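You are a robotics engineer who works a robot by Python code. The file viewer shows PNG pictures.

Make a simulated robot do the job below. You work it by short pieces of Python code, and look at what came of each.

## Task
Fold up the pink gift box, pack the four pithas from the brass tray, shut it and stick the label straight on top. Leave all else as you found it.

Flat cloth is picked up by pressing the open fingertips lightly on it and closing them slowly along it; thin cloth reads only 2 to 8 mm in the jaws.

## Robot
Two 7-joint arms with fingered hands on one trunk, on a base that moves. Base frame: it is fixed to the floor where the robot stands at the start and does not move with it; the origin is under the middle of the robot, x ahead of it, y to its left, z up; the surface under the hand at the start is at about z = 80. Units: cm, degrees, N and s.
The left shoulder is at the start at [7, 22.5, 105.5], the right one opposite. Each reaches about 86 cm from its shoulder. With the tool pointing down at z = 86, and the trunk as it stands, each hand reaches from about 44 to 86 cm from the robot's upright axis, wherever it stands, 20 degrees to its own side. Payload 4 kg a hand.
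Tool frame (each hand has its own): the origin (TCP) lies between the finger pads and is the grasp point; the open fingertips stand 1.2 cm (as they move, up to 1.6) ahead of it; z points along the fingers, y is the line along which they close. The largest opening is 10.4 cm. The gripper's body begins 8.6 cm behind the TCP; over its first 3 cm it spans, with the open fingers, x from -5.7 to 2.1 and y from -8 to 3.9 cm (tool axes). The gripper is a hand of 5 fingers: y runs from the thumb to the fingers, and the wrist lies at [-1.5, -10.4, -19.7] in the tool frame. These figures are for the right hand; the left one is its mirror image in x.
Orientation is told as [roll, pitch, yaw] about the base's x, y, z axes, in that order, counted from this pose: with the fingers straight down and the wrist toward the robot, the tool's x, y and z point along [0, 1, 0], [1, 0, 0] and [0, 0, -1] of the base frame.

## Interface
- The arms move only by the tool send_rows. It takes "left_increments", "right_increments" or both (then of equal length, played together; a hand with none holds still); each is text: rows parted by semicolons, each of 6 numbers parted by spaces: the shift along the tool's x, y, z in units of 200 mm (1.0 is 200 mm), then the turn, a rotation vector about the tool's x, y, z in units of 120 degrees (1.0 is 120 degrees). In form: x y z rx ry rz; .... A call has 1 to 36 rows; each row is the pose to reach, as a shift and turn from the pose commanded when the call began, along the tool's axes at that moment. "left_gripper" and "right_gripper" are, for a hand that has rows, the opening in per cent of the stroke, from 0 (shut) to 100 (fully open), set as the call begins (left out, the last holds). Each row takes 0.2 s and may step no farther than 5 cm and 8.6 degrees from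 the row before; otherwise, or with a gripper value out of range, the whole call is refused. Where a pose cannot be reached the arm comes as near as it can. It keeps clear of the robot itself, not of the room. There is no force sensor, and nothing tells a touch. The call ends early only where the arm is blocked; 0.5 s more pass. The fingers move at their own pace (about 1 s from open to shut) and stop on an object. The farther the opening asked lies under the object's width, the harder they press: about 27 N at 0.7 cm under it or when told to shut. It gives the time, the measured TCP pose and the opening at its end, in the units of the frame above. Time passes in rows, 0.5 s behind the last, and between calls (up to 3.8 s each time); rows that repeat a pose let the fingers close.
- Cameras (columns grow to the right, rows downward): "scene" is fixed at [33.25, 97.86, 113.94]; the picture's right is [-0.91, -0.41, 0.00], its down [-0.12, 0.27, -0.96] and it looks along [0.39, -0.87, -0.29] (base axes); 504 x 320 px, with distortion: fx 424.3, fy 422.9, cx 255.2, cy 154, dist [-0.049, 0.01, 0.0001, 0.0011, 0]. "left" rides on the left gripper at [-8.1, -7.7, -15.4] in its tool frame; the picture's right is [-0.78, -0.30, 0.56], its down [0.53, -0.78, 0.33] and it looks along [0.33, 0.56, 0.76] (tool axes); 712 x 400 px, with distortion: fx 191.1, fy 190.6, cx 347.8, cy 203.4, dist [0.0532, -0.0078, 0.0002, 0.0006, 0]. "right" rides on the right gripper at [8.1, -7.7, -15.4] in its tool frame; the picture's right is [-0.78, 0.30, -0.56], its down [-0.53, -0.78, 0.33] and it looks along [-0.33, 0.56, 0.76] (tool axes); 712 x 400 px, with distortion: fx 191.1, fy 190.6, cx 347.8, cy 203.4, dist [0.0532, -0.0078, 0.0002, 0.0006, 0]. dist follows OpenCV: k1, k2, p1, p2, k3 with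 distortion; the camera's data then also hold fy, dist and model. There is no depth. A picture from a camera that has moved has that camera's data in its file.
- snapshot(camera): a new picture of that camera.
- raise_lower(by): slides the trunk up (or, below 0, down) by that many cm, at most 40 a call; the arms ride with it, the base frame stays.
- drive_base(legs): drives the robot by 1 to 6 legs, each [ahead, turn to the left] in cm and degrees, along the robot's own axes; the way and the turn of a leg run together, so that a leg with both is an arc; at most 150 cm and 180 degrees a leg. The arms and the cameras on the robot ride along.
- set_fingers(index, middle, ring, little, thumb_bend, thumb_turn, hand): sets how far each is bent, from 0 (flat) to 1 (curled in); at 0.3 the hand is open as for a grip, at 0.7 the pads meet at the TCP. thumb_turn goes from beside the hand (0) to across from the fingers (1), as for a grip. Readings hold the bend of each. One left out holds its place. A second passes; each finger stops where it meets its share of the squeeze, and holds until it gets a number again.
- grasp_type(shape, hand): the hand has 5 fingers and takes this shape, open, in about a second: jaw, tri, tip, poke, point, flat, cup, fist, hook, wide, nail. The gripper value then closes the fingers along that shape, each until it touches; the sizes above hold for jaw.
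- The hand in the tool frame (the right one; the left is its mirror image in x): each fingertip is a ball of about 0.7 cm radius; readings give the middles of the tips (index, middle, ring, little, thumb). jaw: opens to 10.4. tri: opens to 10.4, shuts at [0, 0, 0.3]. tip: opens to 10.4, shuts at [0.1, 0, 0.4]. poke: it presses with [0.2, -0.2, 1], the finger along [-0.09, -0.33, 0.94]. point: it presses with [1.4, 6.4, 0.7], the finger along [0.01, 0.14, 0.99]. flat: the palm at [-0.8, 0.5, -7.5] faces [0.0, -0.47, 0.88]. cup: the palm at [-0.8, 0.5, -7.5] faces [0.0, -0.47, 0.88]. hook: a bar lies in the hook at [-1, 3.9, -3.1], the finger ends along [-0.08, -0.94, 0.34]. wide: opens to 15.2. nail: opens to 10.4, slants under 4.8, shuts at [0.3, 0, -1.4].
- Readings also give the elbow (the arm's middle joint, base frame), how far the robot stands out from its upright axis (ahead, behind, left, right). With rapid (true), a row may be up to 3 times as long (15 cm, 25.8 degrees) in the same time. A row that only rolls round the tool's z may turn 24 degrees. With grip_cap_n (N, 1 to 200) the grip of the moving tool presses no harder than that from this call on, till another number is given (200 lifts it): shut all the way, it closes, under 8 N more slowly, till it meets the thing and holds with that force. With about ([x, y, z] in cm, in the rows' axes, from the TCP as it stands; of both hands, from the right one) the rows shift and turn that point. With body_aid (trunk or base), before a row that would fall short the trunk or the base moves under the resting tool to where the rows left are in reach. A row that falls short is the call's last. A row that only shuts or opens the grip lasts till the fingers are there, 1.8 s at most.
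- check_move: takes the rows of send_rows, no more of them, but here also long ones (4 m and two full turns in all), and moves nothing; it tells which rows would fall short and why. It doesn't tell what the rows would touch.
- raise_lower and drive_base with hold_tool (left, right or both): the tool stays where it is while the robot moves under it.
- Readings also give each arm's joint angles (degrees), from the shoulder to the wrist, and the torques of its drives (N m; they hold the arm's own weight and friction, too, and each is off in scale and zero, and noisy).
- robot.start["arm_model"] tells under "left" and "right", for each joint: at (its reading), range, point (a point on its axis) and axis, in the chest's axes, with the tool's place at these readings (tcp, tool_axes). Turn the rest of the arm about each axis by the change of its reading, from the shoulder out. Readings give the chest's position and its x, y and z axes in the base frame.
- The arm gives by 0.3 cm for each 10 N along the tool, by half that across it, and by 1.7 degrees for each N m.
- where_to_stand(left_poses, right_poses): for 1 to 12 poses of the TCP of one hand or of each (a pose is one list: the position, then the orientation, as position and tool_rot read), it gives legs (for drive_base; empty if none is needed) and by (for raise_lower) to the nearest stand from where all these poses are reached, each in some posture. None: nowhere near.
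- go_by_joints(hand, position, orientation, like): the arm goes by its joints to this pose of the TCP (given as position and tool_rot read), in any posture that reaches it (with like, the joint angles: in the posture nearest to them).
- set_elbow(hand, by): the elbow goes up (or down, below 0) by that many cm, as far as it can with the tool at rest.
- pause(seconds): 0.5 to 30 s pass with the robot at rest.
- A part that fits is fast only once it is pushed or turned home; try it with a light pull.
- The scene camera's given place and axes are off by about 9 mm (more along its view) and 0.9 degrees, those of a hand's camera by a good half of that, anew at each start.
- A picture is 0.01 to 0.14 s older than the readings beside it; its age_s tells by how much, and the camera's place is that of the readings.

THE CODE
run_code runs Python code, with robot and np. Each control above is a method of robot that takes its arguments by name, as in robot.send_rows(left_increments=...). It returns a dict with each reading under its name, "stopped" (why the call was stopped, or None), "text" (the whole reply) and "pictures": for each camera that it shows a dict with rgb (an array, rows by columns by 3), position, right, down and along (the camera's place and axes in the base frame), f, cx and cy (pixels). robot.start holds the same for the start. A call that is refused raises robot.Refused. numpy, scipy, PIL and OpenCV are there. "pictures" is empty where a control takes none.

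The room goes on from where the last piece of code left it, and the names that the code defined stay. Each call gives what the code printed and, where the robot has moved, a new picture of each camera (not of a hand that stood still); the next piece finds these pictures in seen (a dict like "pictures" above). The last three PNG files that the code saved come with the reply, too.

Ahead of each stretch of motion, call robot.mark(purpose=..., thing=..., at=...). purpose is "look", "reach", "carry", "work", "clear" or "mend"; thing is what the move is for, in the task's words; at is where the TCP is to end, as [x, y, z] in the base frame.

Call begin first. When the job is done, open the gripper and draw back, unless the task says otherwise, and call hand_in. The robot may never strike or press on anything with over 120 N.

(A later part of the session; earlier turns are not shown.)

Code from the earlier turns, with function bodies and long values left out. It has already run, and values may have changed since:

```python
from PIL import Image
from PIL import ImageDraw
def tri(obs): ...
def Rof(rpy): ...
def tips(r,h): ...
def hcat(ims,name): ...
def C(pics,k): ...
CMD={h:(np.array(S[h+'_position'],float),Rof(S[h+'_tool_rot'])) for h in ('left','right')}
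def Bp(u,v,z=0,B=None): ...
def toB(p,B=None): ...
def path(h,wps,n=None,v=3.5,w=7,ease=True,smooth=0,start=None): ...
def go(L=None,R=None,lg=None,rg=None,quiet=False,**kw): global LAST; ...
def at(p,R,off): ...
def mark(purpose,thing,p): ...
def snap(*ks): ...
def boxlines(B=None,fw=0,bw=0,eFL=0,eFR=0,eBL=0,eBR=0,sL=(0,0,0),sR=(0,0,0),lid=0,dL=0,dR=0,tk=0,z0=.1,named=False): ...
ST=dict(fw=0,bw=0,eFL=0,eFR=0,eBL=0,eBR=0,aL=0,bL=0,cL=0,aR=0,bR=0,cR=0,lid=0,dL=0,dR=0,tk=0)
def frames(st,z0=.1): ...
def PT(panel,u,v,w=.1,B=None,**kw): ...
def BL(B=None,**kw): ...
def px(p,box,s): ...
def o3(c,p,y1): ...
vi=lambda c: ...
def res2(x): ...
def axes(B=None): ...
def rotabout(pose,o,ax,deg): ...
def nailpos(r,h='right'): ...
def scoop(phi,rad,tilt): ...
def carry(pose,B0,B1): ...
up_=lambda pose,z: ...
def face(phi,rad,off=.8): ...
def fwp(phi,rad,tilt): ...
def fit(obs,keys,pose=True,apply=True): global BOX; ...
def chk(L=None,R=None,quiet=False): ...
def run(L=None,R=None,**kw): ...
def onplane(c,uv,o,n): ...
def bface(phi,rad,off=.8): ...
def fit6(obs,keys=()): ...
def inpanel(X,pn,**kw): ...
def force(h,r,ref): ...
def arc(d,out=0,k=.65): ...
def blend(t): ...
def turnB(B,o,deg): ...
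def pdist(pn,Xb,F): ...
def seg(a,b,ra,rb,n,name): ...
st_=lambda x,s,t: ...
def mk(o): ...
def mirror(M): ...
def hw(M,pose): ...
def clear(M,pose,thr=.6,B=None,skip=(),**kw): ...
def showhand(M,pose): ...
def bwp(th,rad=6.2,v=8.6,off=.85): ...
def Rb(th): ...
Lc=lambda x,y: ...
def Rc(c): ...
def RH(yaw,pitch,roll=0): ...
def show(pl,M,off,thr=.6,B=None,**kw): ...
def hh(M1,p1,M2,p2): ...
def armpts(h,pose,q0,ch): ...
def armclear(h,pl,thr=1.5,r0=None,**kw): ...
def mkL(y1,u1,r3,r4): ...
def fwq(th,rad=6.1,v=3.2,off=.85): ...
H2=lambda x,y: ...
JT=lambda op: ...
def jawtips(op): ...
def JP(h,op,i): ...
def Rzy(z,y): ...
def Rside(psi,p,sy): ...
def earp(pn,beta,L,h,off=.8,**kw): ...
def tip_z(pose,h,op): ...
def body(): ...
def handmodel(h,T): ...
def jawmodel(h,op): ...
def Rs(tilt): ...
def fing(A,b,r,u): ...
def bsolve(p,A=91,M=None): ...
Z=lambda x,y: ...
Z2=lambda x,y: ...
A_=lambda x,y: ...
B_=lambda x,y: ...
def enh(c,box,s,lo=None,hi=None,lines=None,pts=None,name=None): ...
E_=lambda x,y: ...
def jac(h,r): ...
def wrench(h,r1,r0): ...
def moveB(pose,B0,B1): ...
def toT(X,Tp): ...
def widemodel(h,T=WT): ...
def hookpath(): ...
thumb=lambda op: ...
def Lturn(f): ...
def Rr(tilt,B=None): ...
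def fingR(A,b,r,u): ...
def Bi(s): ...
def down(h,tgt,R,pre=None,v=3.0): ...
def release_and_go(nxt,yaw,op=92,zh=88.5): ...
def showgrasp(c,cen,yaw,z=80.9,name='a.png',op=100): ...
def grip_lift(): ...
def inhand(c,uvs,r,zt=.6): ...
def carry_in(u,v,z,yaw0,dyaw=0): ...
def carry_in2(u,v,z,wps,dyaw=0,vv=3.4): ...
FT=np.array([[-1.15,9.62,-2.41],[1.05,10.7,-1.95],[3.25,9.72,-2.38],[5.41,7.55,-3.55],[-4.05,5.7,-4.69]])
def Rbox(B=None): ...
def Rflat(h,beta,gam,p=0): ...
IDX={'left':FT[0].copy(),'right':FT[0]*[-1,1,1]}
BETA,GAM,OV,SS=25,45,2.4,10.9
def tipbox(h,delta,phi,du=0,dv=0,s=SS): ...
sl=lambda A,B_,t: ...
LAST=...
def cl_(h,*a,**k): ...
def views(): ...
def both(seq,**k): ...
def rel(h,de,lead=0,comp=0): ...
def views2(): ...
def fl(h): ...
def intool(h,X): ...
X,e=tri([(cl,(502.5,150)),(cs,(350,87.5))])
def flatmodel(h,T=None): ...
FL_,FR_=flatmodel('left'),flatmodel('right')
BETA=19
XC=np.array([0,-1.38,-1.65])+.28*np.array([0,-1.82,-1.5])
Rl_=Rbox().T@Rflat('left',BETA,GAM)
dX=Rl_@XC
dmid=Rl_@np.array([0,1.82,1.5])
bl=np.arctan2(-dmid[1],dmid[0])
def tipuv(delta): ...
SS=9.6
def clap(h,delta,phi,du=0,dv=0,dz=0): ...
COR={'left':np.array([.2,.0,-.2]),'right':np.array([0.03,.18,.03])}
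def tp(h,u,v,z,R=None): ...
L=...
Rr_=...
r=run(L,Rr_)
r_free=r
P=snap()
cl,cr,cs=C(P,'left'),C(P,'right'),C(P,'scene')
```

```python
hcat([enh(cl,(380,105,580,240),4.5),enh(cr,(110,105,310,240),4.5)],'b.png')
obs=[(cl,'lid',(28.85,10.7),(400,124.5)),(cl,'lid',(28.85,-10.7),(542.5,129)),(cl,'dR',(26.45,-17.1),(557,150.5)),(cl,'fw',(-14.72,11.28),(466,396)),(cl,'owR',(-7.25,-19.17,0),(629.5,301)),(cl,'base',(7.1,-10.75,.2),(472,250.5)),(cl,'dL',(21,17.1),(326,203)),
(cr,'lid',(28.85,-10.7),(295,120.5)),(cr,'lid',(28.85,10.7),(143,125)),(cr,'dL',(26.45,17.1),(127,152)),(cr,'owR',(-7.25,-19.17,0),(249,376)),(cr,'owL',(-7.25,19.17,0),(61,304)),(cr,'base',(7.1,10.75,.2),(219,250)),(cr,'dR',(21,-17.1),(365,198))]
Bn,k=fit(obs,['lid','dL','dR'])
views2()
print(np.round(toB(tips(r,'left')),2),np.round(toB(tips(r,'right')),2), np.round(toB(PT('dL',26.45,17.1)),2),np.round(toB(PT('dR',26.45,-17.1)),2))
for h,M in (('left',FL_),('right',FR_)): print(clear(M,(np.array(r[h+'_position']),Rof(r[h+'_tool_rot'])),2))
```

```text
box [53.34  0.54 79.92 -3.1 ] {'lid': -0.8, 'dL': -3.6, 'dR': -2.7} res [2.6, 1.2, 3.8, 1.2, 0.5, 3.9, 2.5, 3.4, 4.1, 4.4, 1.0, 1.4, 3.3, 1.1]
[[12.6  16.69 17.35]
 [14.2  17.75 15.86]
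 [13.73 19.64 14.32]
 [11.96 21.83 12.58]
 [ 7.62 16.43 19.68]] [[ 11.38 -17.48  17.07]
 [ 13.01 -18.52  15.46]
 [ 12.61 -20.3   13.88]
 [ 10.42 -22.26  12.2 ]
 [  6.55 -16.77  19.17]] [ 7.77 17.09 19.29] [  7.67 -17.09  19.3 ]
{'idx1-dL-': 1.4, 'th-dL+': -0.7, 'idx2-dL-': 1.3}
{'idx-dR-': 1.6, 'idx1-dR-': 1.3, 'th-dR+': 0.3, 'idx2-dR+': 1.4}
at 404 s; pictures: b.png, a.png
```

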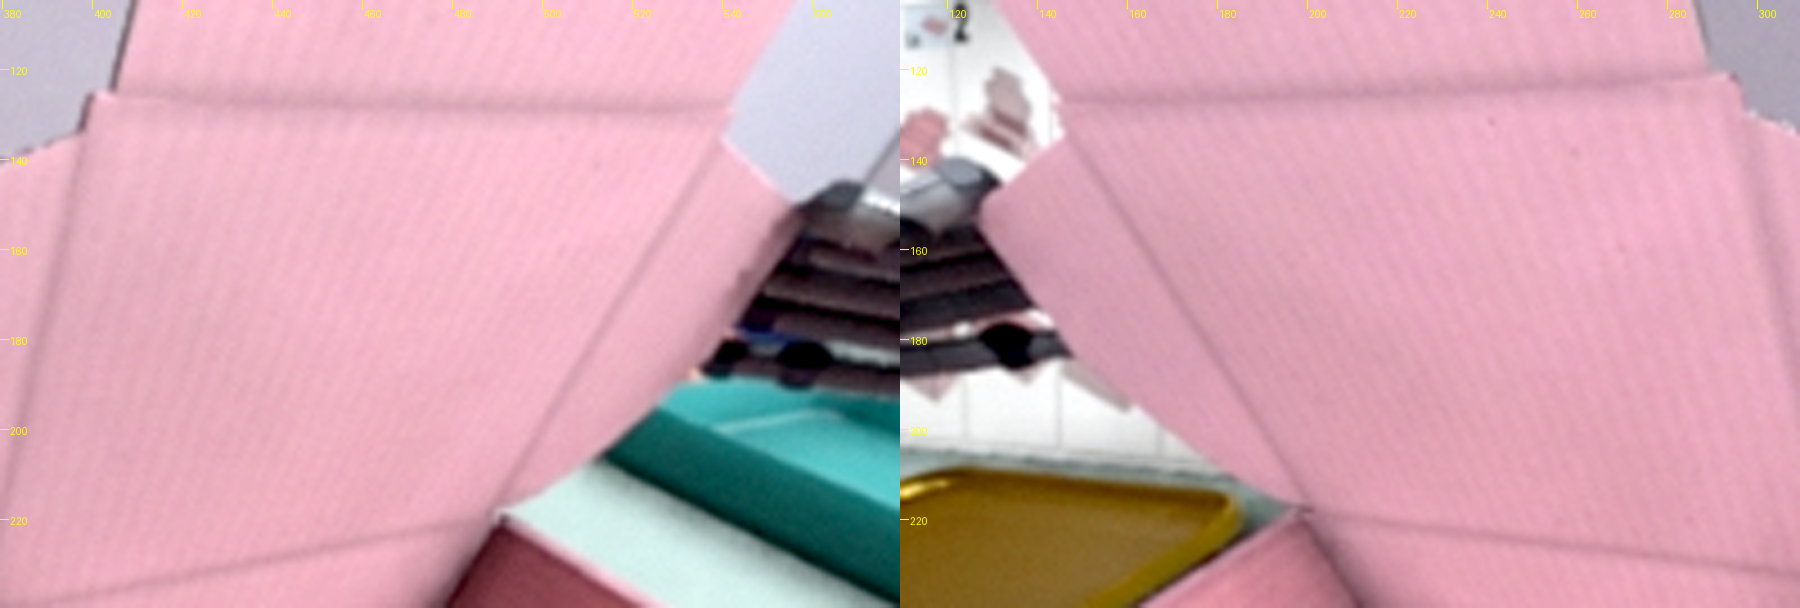

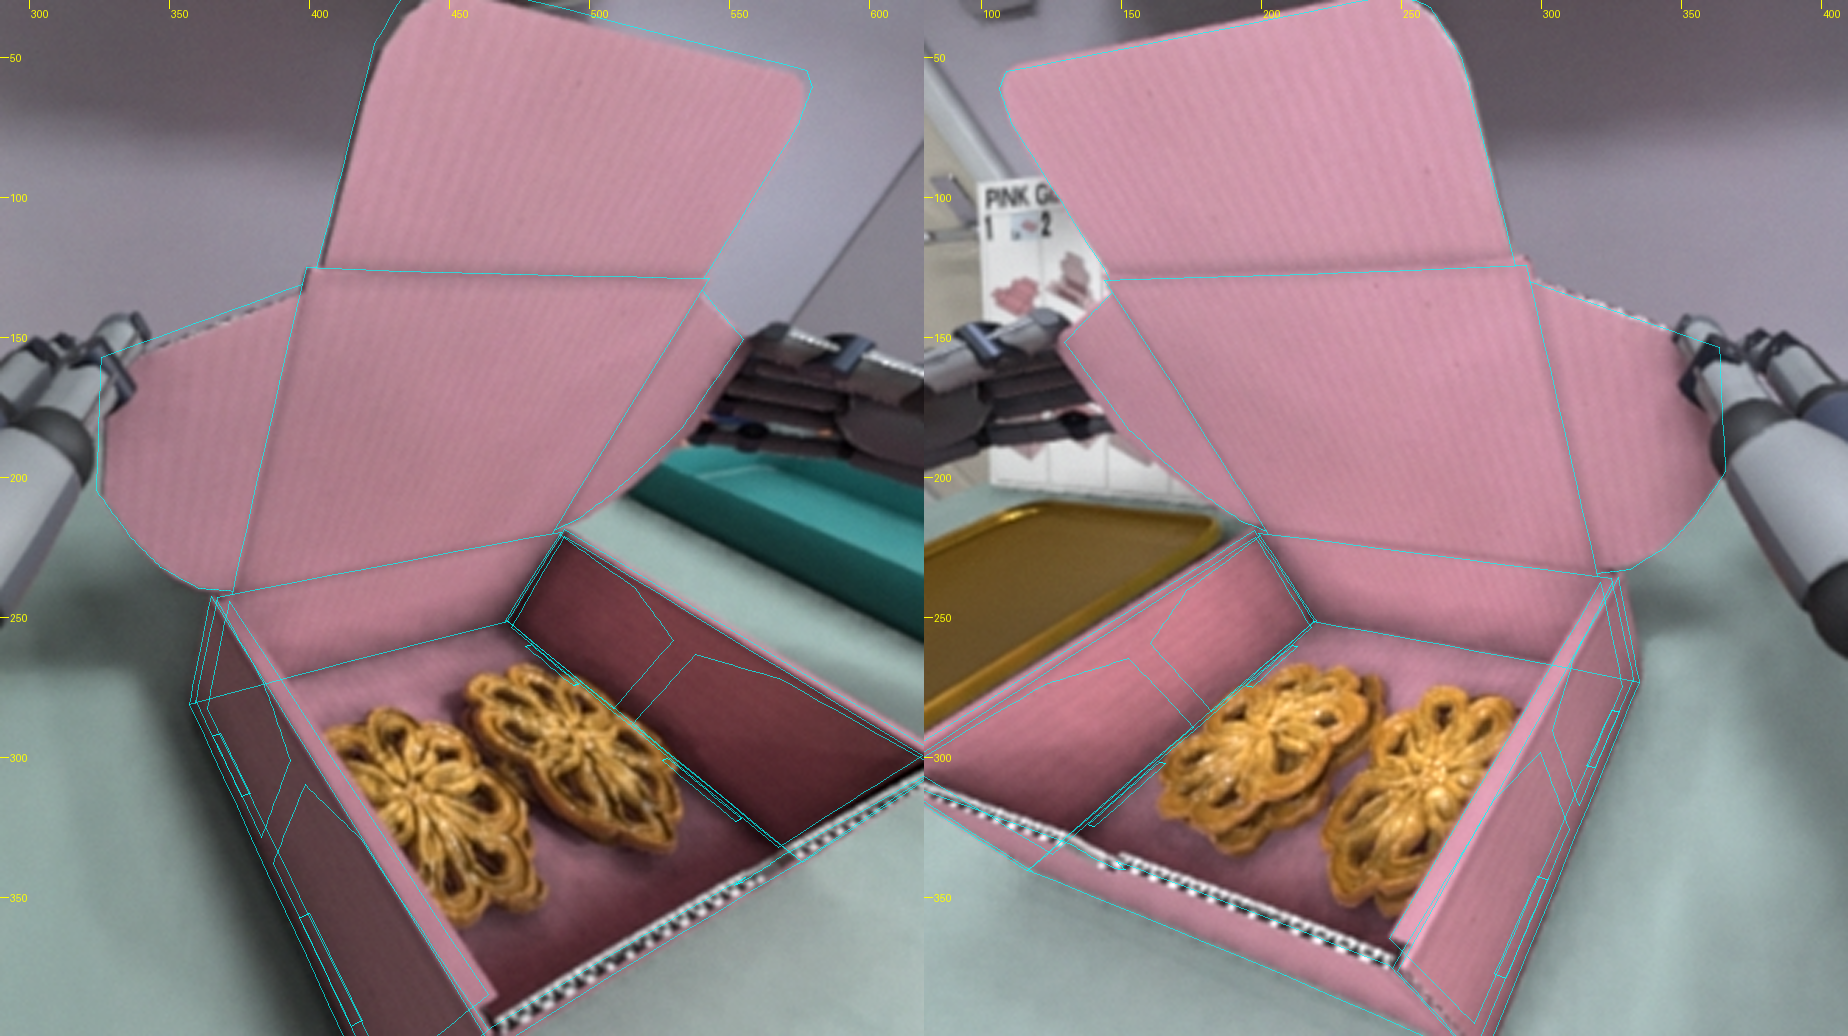

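```python
ST.update(lid=-2.5,dL=0,dR=0)
COR={'left':np.array([.25,.0,-.42]),'right':np.array([0.05,.2,.03])}
def cl_(h,*a,**k):
    p,R=clap(h,*a,**k); return (p+COR[h],R)
L=path('left',[tp('left',12.1,18.1,17.3),tp('left',10.8,17.7,17.06),tp('left',10.7,16.7,17.06)],n=5,smooth=.2,ease=False)
Rr_=path('right',[tp('right',10.7,-16.7,17.06)],n=5,ease=False)
seq=[(0,-2.5,0.,0.),(0,-2.5,-.5,-.08),(0,-2.5,-.9,-.25),(0,-2.5,-1.2,-.5),(10,0,0,-.42),(17,0,0,-.42),(24,0,0,-.42),(28,0,0,-.42)]
L+=[cl_('left',*x) for x in seq];Rr_+=[cl_('right',*x) for x in seq]
print(np.round([toB(tipbox('left',*x,s=SS)) for x in seq],2))
print(chk(L,Rr_))
```

```text
[[10.34 16.38 17.06]
 [ 9.84 16.3  17.06]
 [ 9.44 16.13 17.06]
 [ 9.14 15.88 17.06]
 [ 8.79 15.86 17.19]
 [ 8.01 15.67 17.19]
 [ 7.26 15.39 17.19]
 [ 6.85 15.19 17.19]]
13 rows: every row is in reach
True
at 404 s; pictures: scene
```

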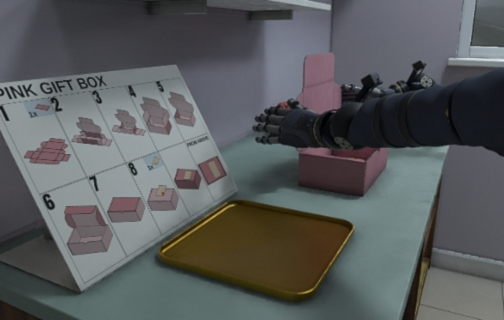

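```python
mark('work','pink gift box',clap('left',96,56)[0])
r=go(L,Rr_)
ST.update(lid=0,dL=28,dR=28)
P=snap(); cl,cr,cs=C(P,'left'),C(P,'right'),C(P,'scene')
views2()
print(np.round(wrench('left',r,r_free),1),np.round(wrench('right',r,r_free),1))
```

```text
t 407.0 chest [-2.15, 0.02, 114.47]
left pos [52.86 14.69 91.38] err [-0.13  0.22  0.23] rot err [-0.61 -0.37  0.89] open 0.0 flat elbow [20.39, 51.61, 112.34]
   q [84.8, 64.8, -113.8, 113.5, 133.1, 14.9, -4.8] tq [11.38, -2.76, 7.99, 4.45, -0.86, -0.06, -0.16]
   bend [0.0, 0.0, 0.01, 0.01, 0.7, 0.0] tips [[-1.2, 9.65, -2.59], [1.02, 10.63, -1.87], [3.23, 9.67, -2.44], [5.57, 7.32, -3.39], [-4.12, 5.54, -4.71]]
   tips in box [[6.86, 15.71, 17.2], [8.47, 16.69, 15.51], [7.92, 18.54, 13.96], [5.99, 20.69, 12.07], [1.79, 15.14, 19.18]]
right pos [ 51.36 -13.38  91.58] err [ 0.07 -0.35 -0.02] rot err [ 0.72  0.16 -1.06] open 9.64 flat elbow [9.56, -30.22, 82.69]
   q [4.9, 13.6, 1.8, 120.9, 46.8, -57.8, 22.8] tq [7.81, 2.25, -2.0, 6.48, 1.23, 1.02, -0.65]
   bend [0.0, 0.0, 0.0, 0.02, 0.71, 0.0] tips [[1.17, 9.6, -2.49], [-1.05, 10.62, -1.86], [-3.29, 9.84, -2.3], [-5.46, 7.41, -3.44], [4.08, 5.68, -4.66]]
   tips in box [[6.92, -15.6, 17.22], [8.52, -16.65, 15.58], [8.16, -18.43, 13.98], [6.04, -20.59, 12.32], [2.04, -15.08, 19.33]]
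[ 5.8 -7.  -6.1 -1.7 -1.3 -1.6] [-4.8  6.  -3.3 -0.2 -0.8 -0. ]
at 407 s; pictures: scene, right, left, a.png
```

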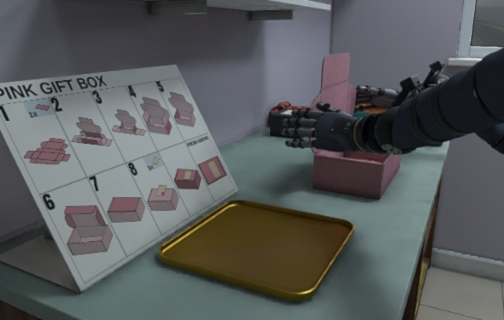

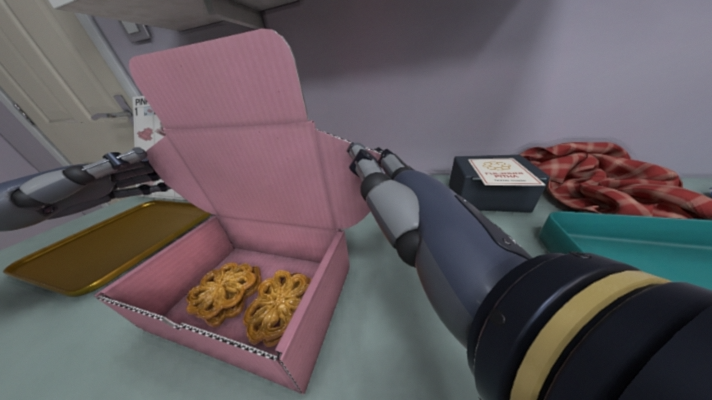

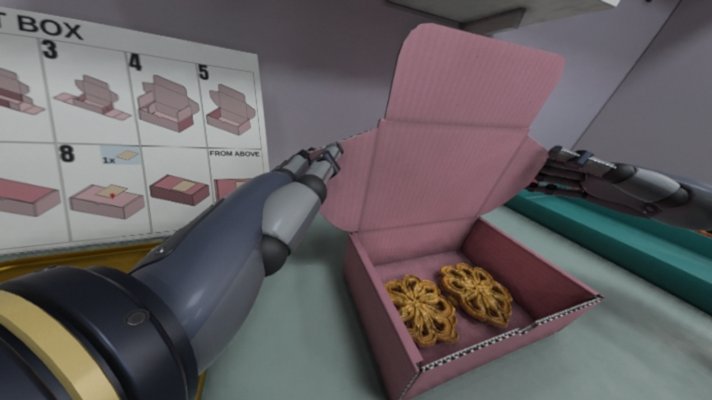

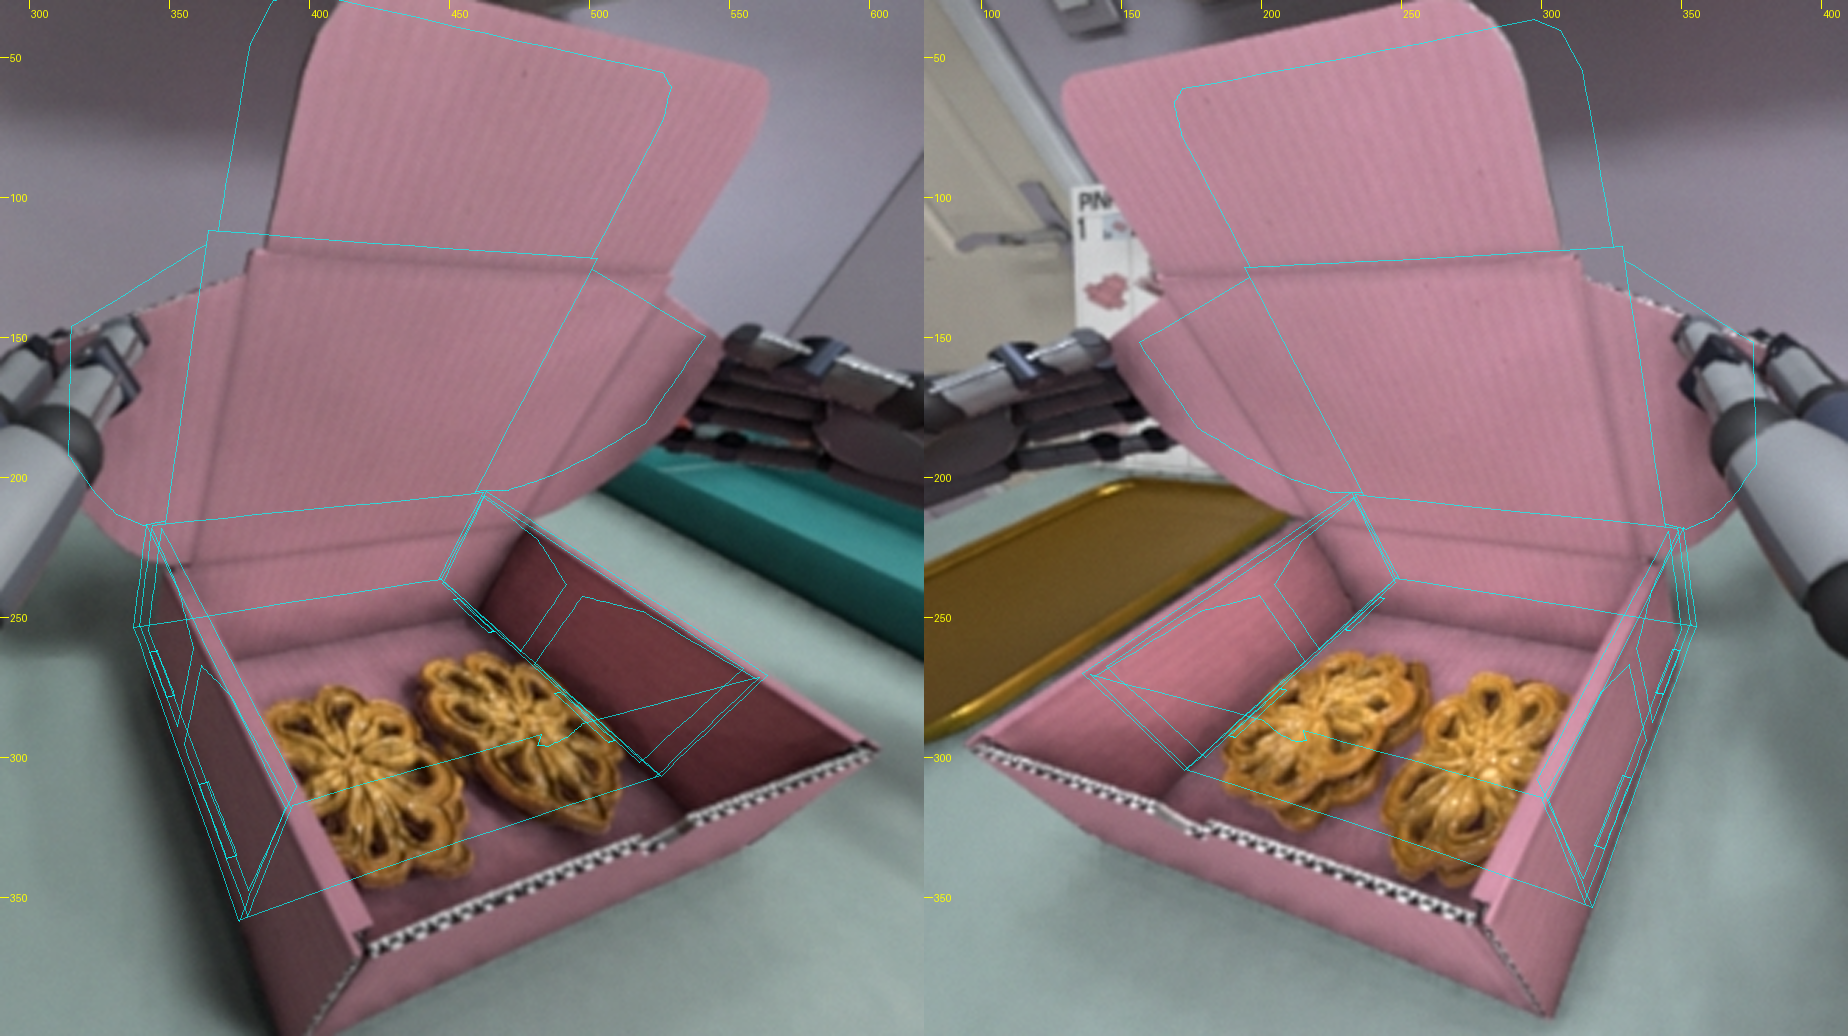

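```python
obs=[(cl,'lid',(28.85,10.7),(379.5,118.5)),(cl,'lid',(28.85,-10.7),(529.5,127.5)),(cl,'dR',(26.45,-17.1),(549,153)),(cl,'owL',(-7.25,19.17,0),(417,370)),(cl,'owR',(-7.25,-19.17,0),(603,297.5)),(cl,'base',(7.1,-10.75,.2),(460,249)),
(cr,'lid',(28.85,-10.7),(313,120.5)),(cr,'lid',(28.85,10.7),(161.5,127)),(cr,'dL',(26.45,17.1),(144.5,151.5)),(cr,'owR',(-7.25,-11.6,0),(304,393)),(cr,'owL',(-7.25,19.17,0),(95,296)),(cr,'base',(7.1,10.75,.2),(235.5,248.5))]
Bn,k=fit(obs,['lid','dL','dR'])
x=fit6(obs,['lid','dL','dR'])
views2()
print(np.round(toB(tips(r,'left')),2),np.round(toB(tips(r,'right')),2), np.round(toB(PT('dL',26.45,17.1)),2),np.round(toB(PT('dR',26.45,-17.1)),2))
for h,M in (('left',FL_),('right',FR_)): print(clear(flatmodel(h,r[h+'_fingertips']),(np.array(r[h+'_position']),Rof(r[h+'_tool_rot'])),1))
hcat([enh(cr,(90,115,210,215),7),enh(cl,(490,115,610,215),7)],'b.png')
enh(cs,(265,45,420,205),6,name='c.png',lines=BL())
```

```text
box [49.98  0.82 79.92 -2.31] {'lid': 1.9, 'dL': -2.5, 'dR': -1.2} res [2.6, 2.4, 6.9, 1.7, 2.0, 3.5, 3.8, 4.0, 2.4, 1.8, 0.8, 1.0]
[49.95  0.84 79.96  0.12  0.41 -2.22  2.36 -2.65 -0.7 ] [2.3 2.  6.5 0.6 2.8 3.6 4.2 4.  2.5 1.6 0.1 0.9]
[[10.45 15.47 17.2 ]
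 [12.07 16.43 15.51]
 [11.54 18.29 13.96]
 [ 9.64 20.46 12.07]
 [ 5.37 14.98 19.18]] [[ 10.08 -15.83  17.22]
 [ 11.66 -16.91  15.58]
 [ 11.28 -18.68  13.98]
 [  9.13 -20.81  12.32]
 [  5.21 -15.25  19.33]] [ 7.09 17.09 19.3 ] [  6.95 -17.1   19.3 ]
{'idx-dL-': 0.7, 'idx1-dL+': -0.5, 'th-dL+': 0.8, 'idx2-dL+': -0.1}
{'idx-dR-': 0.5, 'idx1-dR-': -0.4, 'th-dR+': 0.9, 'idx2-dR+': 0.3}
at 407 s; pictures: a.png, b.png, c.png
```

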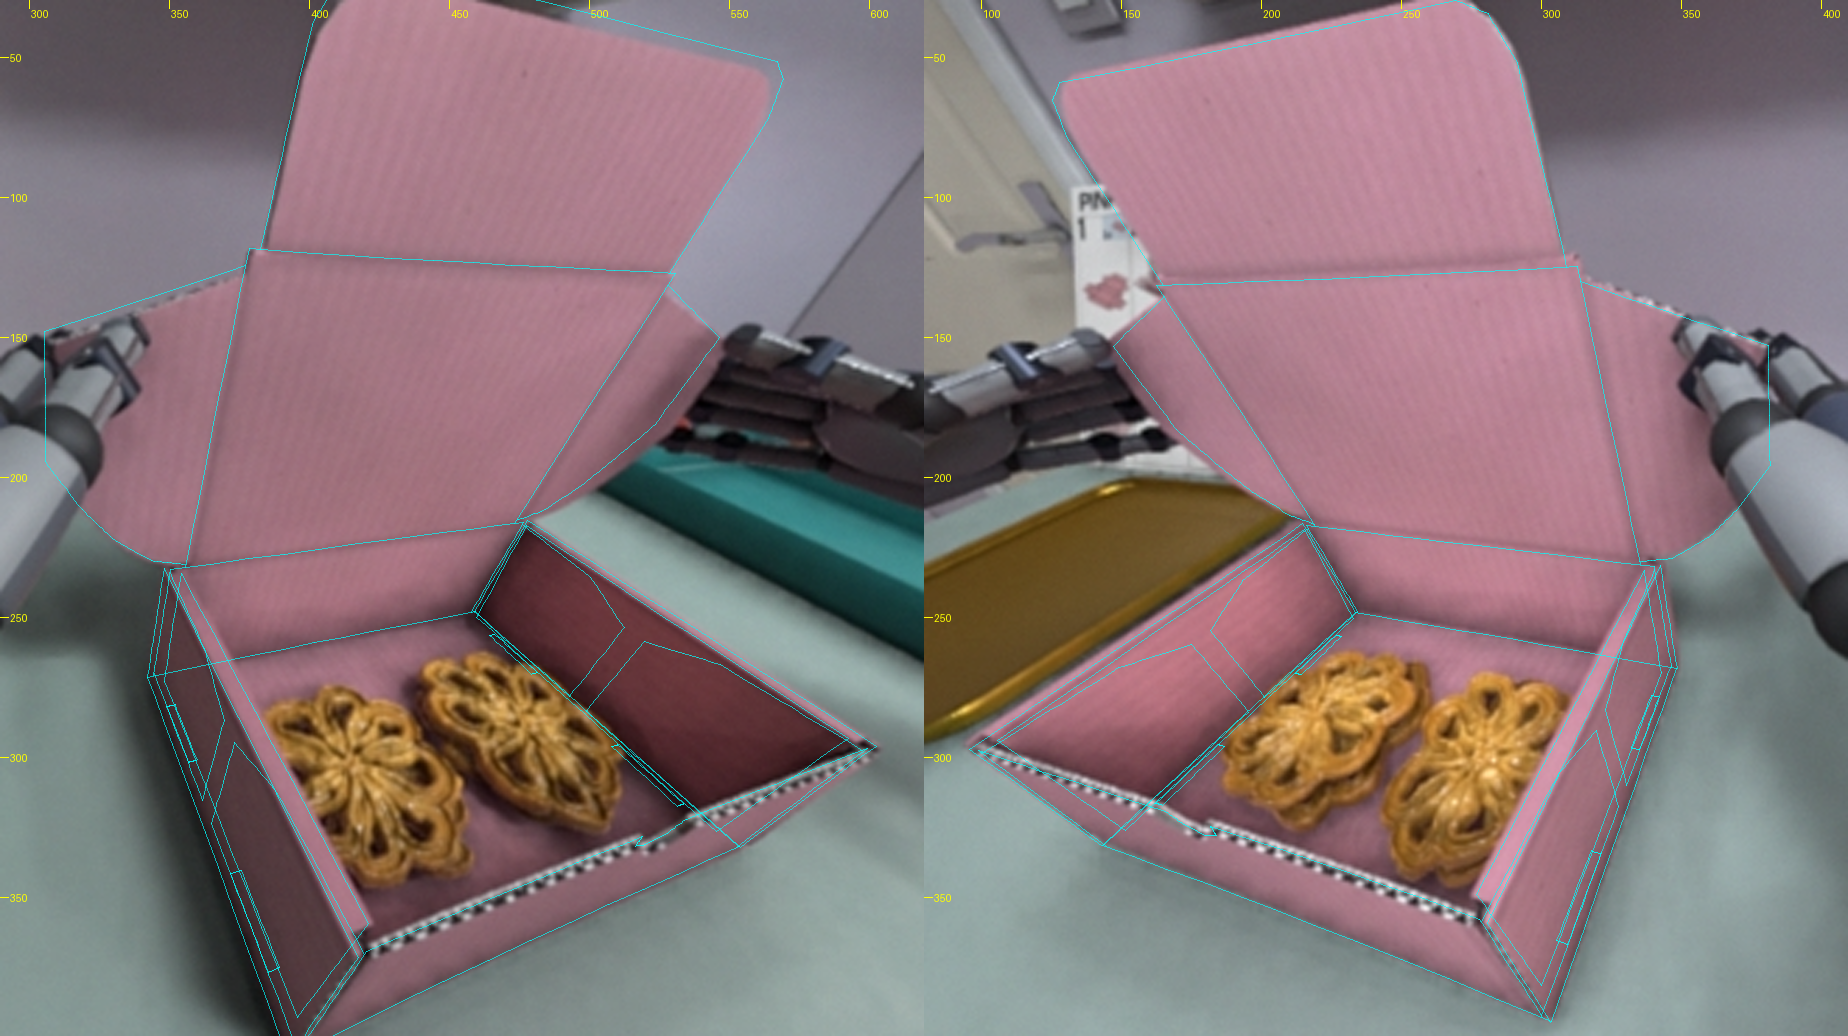

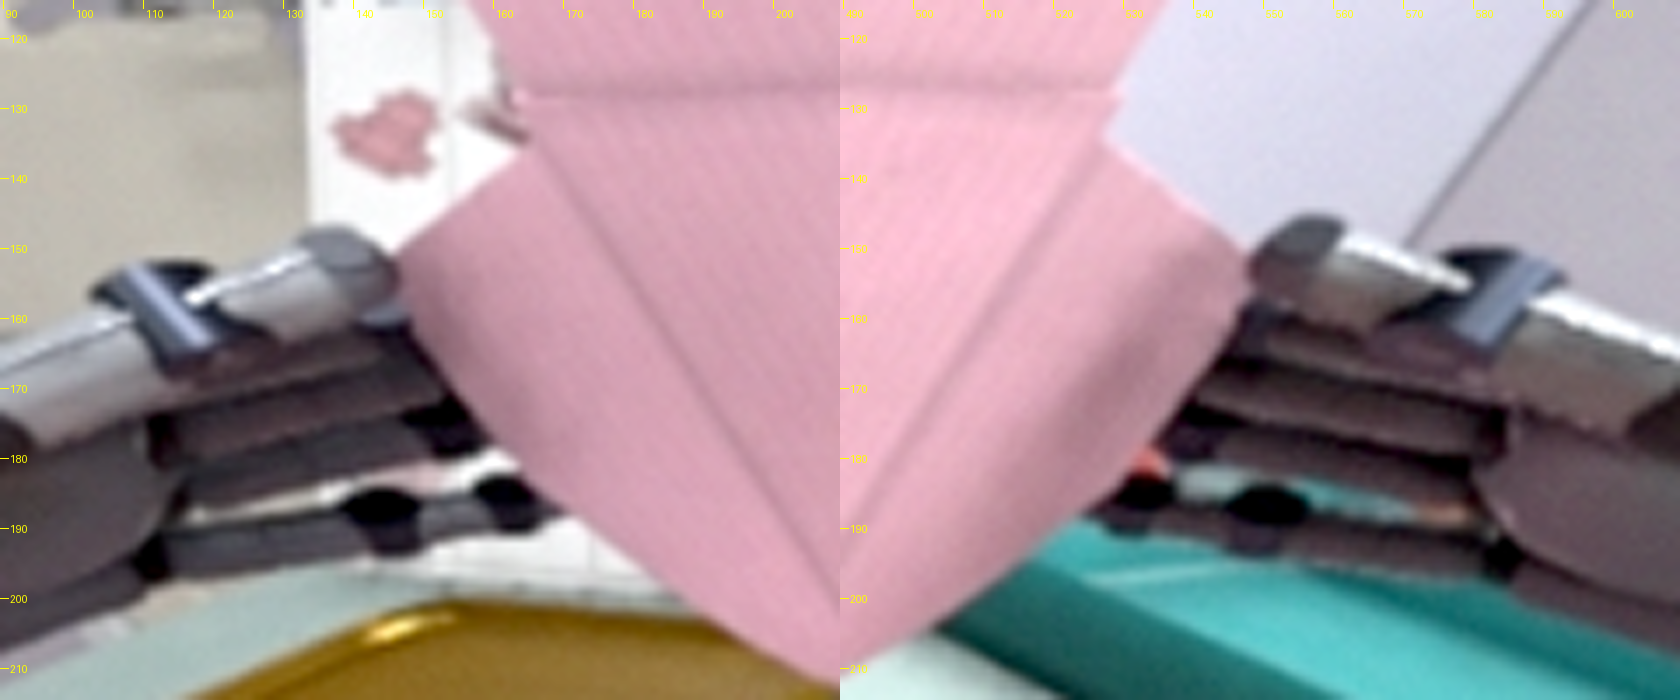

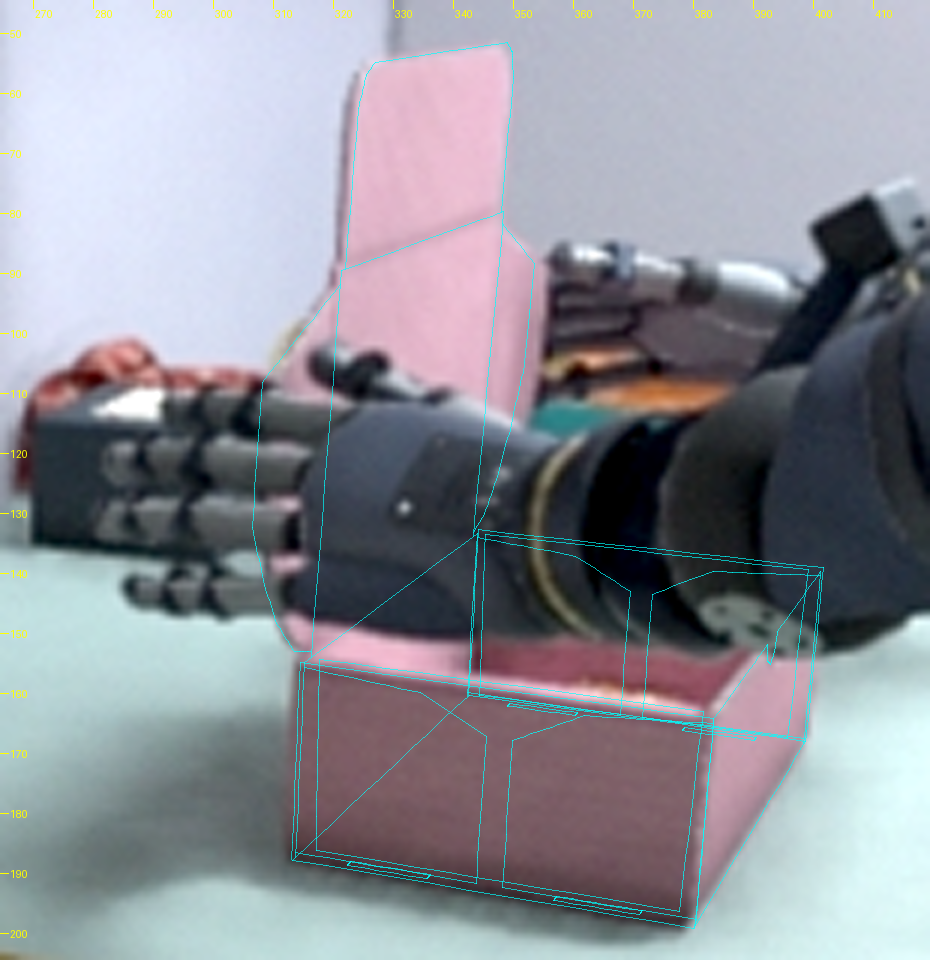

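```python
S0={h:CMD[h] for h in ('left','right')}
def rel(h,du,dv,dz=0):
    sg=1 if h=='left' else -1
    return (S0[h][0]+Rbox()@np.array([du,sg*dv,dz]),S0[h][1])
seq=[(-.3,-.2),(-.6,-.42),(-.9,-.64),(-1.2,-.86),(-1.45,-1.08),(-1.6,-1.25)]
r=run([rel('left',*x) for x in seq],[rel('right',*x) for x in seq])
P=snap(); cl,cr,cs=C(P,'left'),C(P,'right'),C(P,'scene')
ST.update(dL=35,dR=35);views2()
print(np.round(wrench('left',r,r_free),1),np.round(wrench('right',r,r_free),1))
```

```text
t 408.7 chest [-2.12, 0.05, 114.83]
left pos [51.19 13.41 91.44] err [-0.16  0.13  0.29] rot err [-0.43 -0.37  0.36] open 0.0 flat elbow [20.86, 51.15, 113.35]
   q [88.0, 64.0, -119.1, 116.9, 135.1, 19.0, -6.8] tq [11.58, -1.52, 6.75, 3.55, -0.48, 0.27, -0.09]
   bend [0.0, 0.0, 0.01, 0.02, 0.7, 0.0] tips [[-1.44, 9.55, -2.4], [1.02, 10.63, -1.87], [3.23, 9.67, -2.44], [5.54, 7.31, -3.31], [-4.12, 5.54, -4.71]]
   tips in box [[8.74, 13.72, 17.29], [10.48, 14.98, 15.58], [9.96, 16.85, 14.03], [8.09, 18.97, 12.12], [3.76, 13.58, 19.24]]
right pos [ 49.74 -11.92  91.58] err [-0.01 -0.2  -0.02] rot err [ 0.42 -0.01 -0.56] open 0.03 flat elbow [8.72, -29.62, 82.74]
   q [2.6, 12.3, 0.3, 123.8, 44.2, -57.8, 23.7] tq [7.52, 2.75, 0.04, 5.48, 0.77, 1.27, -0.46]
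   bend [0.0, 0.0, 0.0, 0.01, 0.71, 0.0] tips [[1.29, 9.72, -2.54], [-1.05, 10.62, -1.86], [-3.29, 9.84, -2.3], [-5.48, 7.35, -3.41], [4.08, 5.68, -4.66]]
   tips in box [[8.47, -14.3, 17.41], [10.0, -15.41, 15.62], [9.63, -17.19, 14.04], [7.46, -19.34, 12.33], [3.51, -13.79, 19.34]]
[  2.7 -10.9  -1.    1.7   0.5   1.4] [-4.2  2.1 -4.7  0.4 -0.9 -0.3]
at 409 s; pictures: scene, right, left, a.png
```

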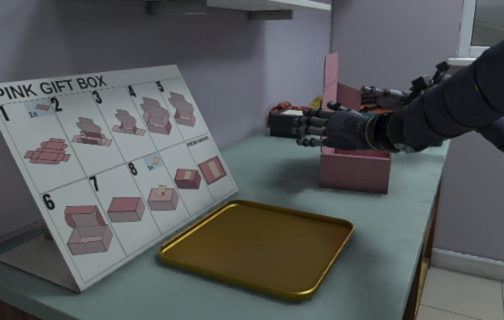

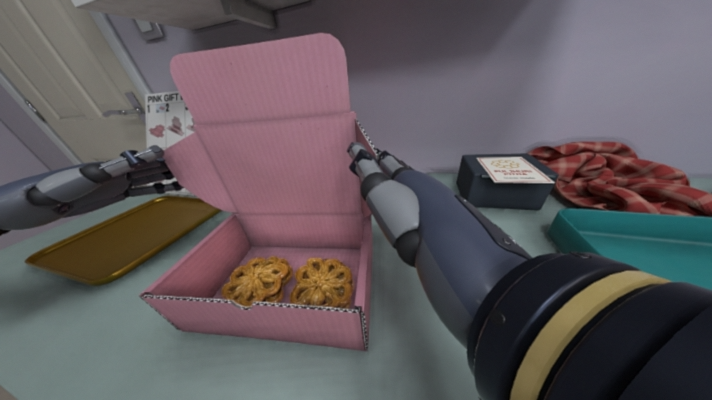

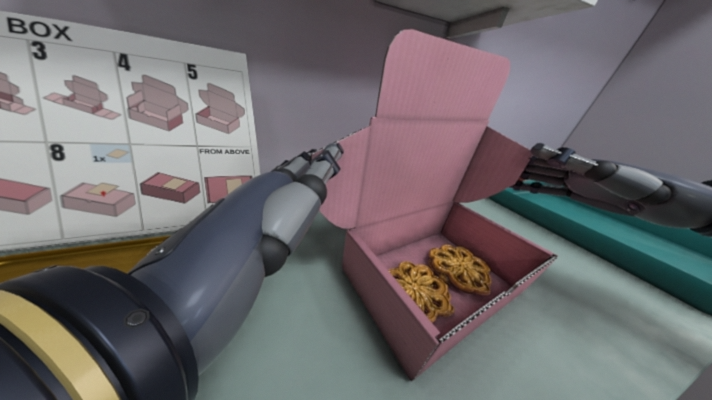

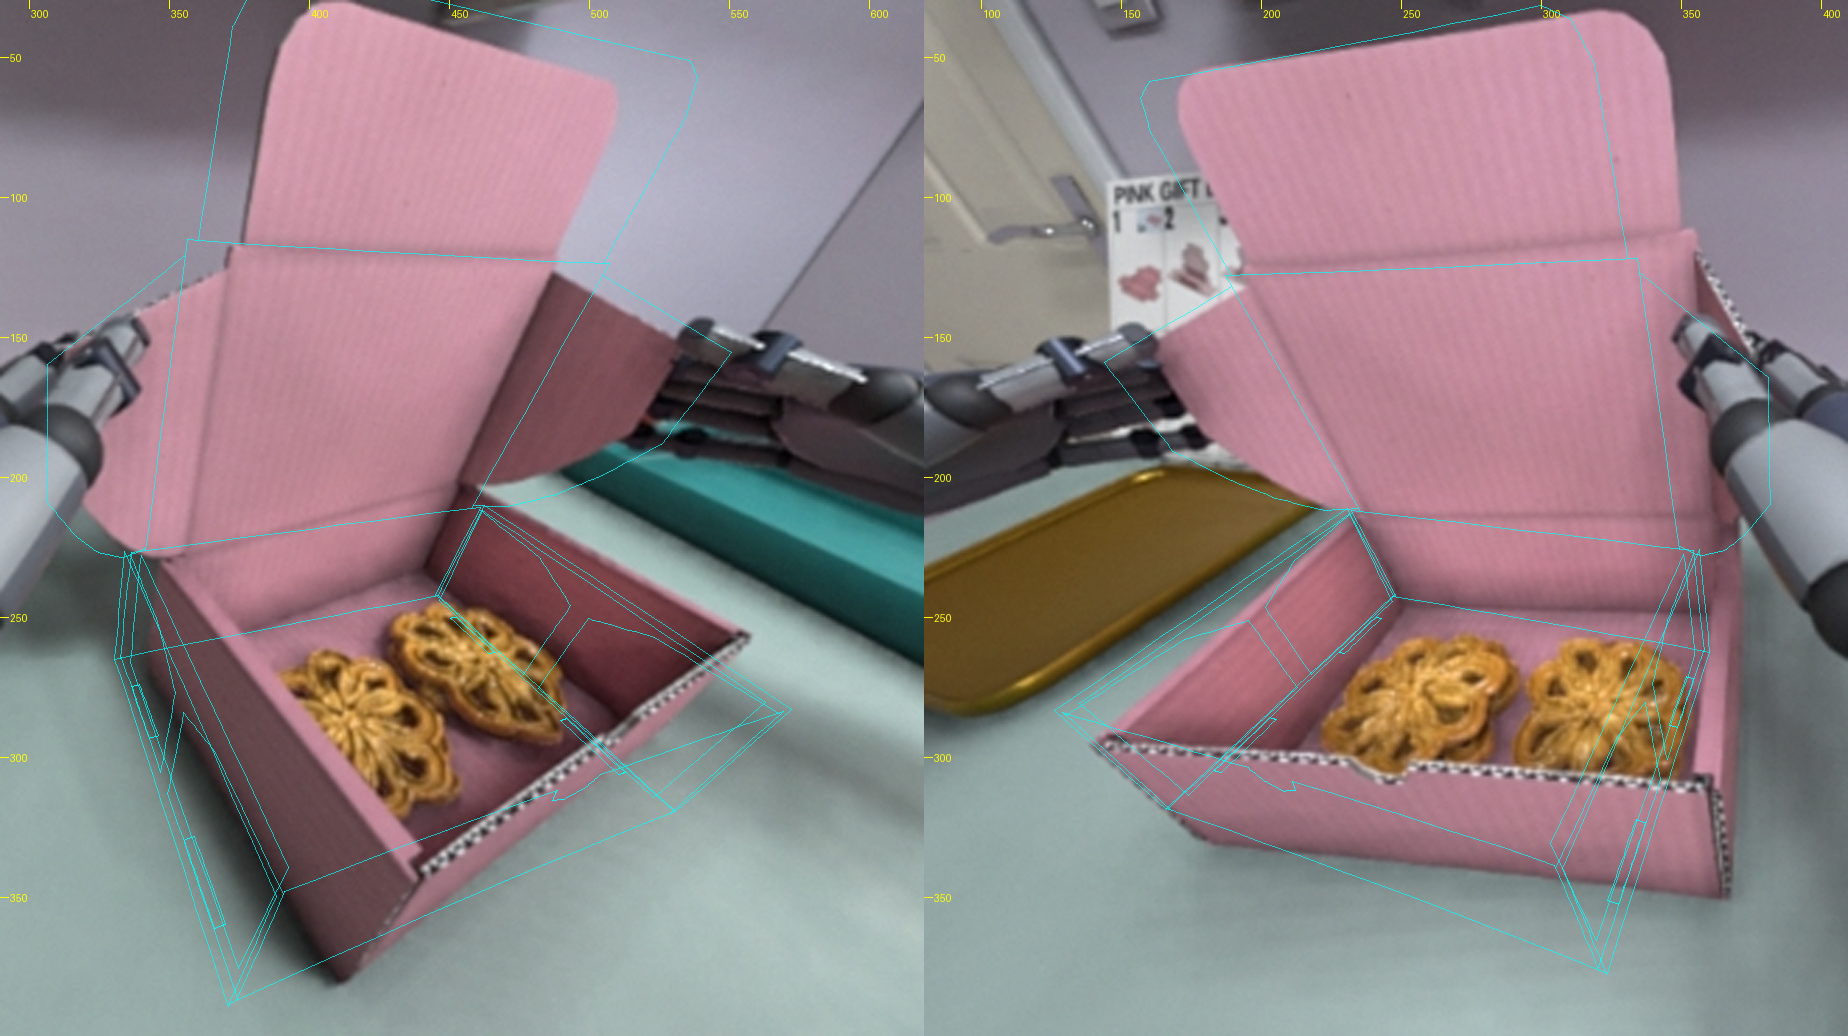

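```python
BOX=np.array([51.,-.5,79.92,10]);ST.update(dL=15,dR=65,lid=0)
obs=[(cl,'lid',(28.85,10.7),(372,116)),(cl,'lid',(28.85,-10.7),(488.5,122)),(cl,'dR',(26.45,-17.1),(533,151.5)),(cl,'owL',(-7.25,11.6,0),(411.5,380.5)),(cl,'owR',(-7.25,-19.17,0),(557,256)),(cl,'base',(7.1,-10.75,.2),(440,232)),(cl,'dL',(21,17.1),(319,208)),
(cr,'lid',(28.85,-10.7),(355,111.5)),(cr,'lid',(28.85,10.7),(193,124)),(cr,'dL',(26.45,17.1),(162,151.5)),(cr,'owR',(-7.25,-11.6,0),(367.5,350)),(cr,'owL',(-7.25,19.17,0),(139,295)),(cr,'base',(7.1,10.75,.2),(250.5,246)),(cr,'owL',(-7.25,11.6,0),(180,330)),(cr,'dR',((28.5,-10.55),(26.45,-17.1)),(372,146))]
Bn,k=fit(obs,['lid','dL','dR'])
views2()
print(np.round(toB(tips(r,'left')),2),np.round(toB(tips(r,'right')),2), np.round(toB(PT('dL',26.45,17.1)),2),np.round(toB(PT('dR',26.45,-17.1)),2))
for h,M in (('left',FL_),('right',FR_)): print(clear(flatmodel(h,r[h+'_fingertips']),(np.array(r[h+'_position']),Rof(r[h+'_tool_rot'])),1))
def topview(name='b.png',extra=()):
    I=Image.new('RGB',(1100,800),'white');D=ImageDraw.Draw(I);f=lambda X:((550-X[1]*20),(400-(X[0]-52)*20))
    for L_ in BL(): D.line([f(x) for x in L_],fill=(200,0,100))
    for h in ('left','right'):
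        M=flatmodel(h,LAST[h+'_fingertips']);X=hw(M,(np.array(LAST[h+'_position']),Rof(LAST[h+'_tool_rot'])))
        for x,rad,nm in zip(X,M['r'],M['n']):
            a,b=f(x);D.ellipse([a-rad*20,b-rad*20,a+rad*20,b+rad*20],outline=(0,0,255) if nm.startswith('idx') else (0,160,0) if nm.startswith('th') else (170,170,170))
    I.save(name)
topview()
enh(cs,(275,45,420,205),6,name='c.png',lines=BL())
```

```text
box [51.05 -1.79 79.92  7.5 ] {'lid': -0.8, 'dL': 20.2, 'dR': 69.5} res [2.8, 3.0, 6.7, 1.8, 1.5, 2.5, 2.3, 3.0, 3.3, 13.6, 0.6, 2.6, 2.9, 2.0, 0.1]
[[10.23 14.77 17.29]
 [12.15 15.71 15.58]
 [11.96 17.64 14.03]
 [10.48 20.04 12.12]
 [ 5.3  15.47 19.24]] [[  5.18 -12.8   17.41]
 [  6.5  -14.16  15.62]
 [  5.83 -15.85  14.04]
 [  3.33 -17.6   12.33]
 [  0.39 -11.45  19.34]] [ 5.1  16.7  19.32] [  1.22 -12.84  19.37]
{'idx2-dL-': 0.8, 'th-dL+': -0.6}
{'idx-dR-': 0.6, 'idx1-dR-': 0.4, 'th-dR+': 0.8, 'idx2-dR-': 0.5}
at 409 s; pictures: a.png, b.png, c.png
```

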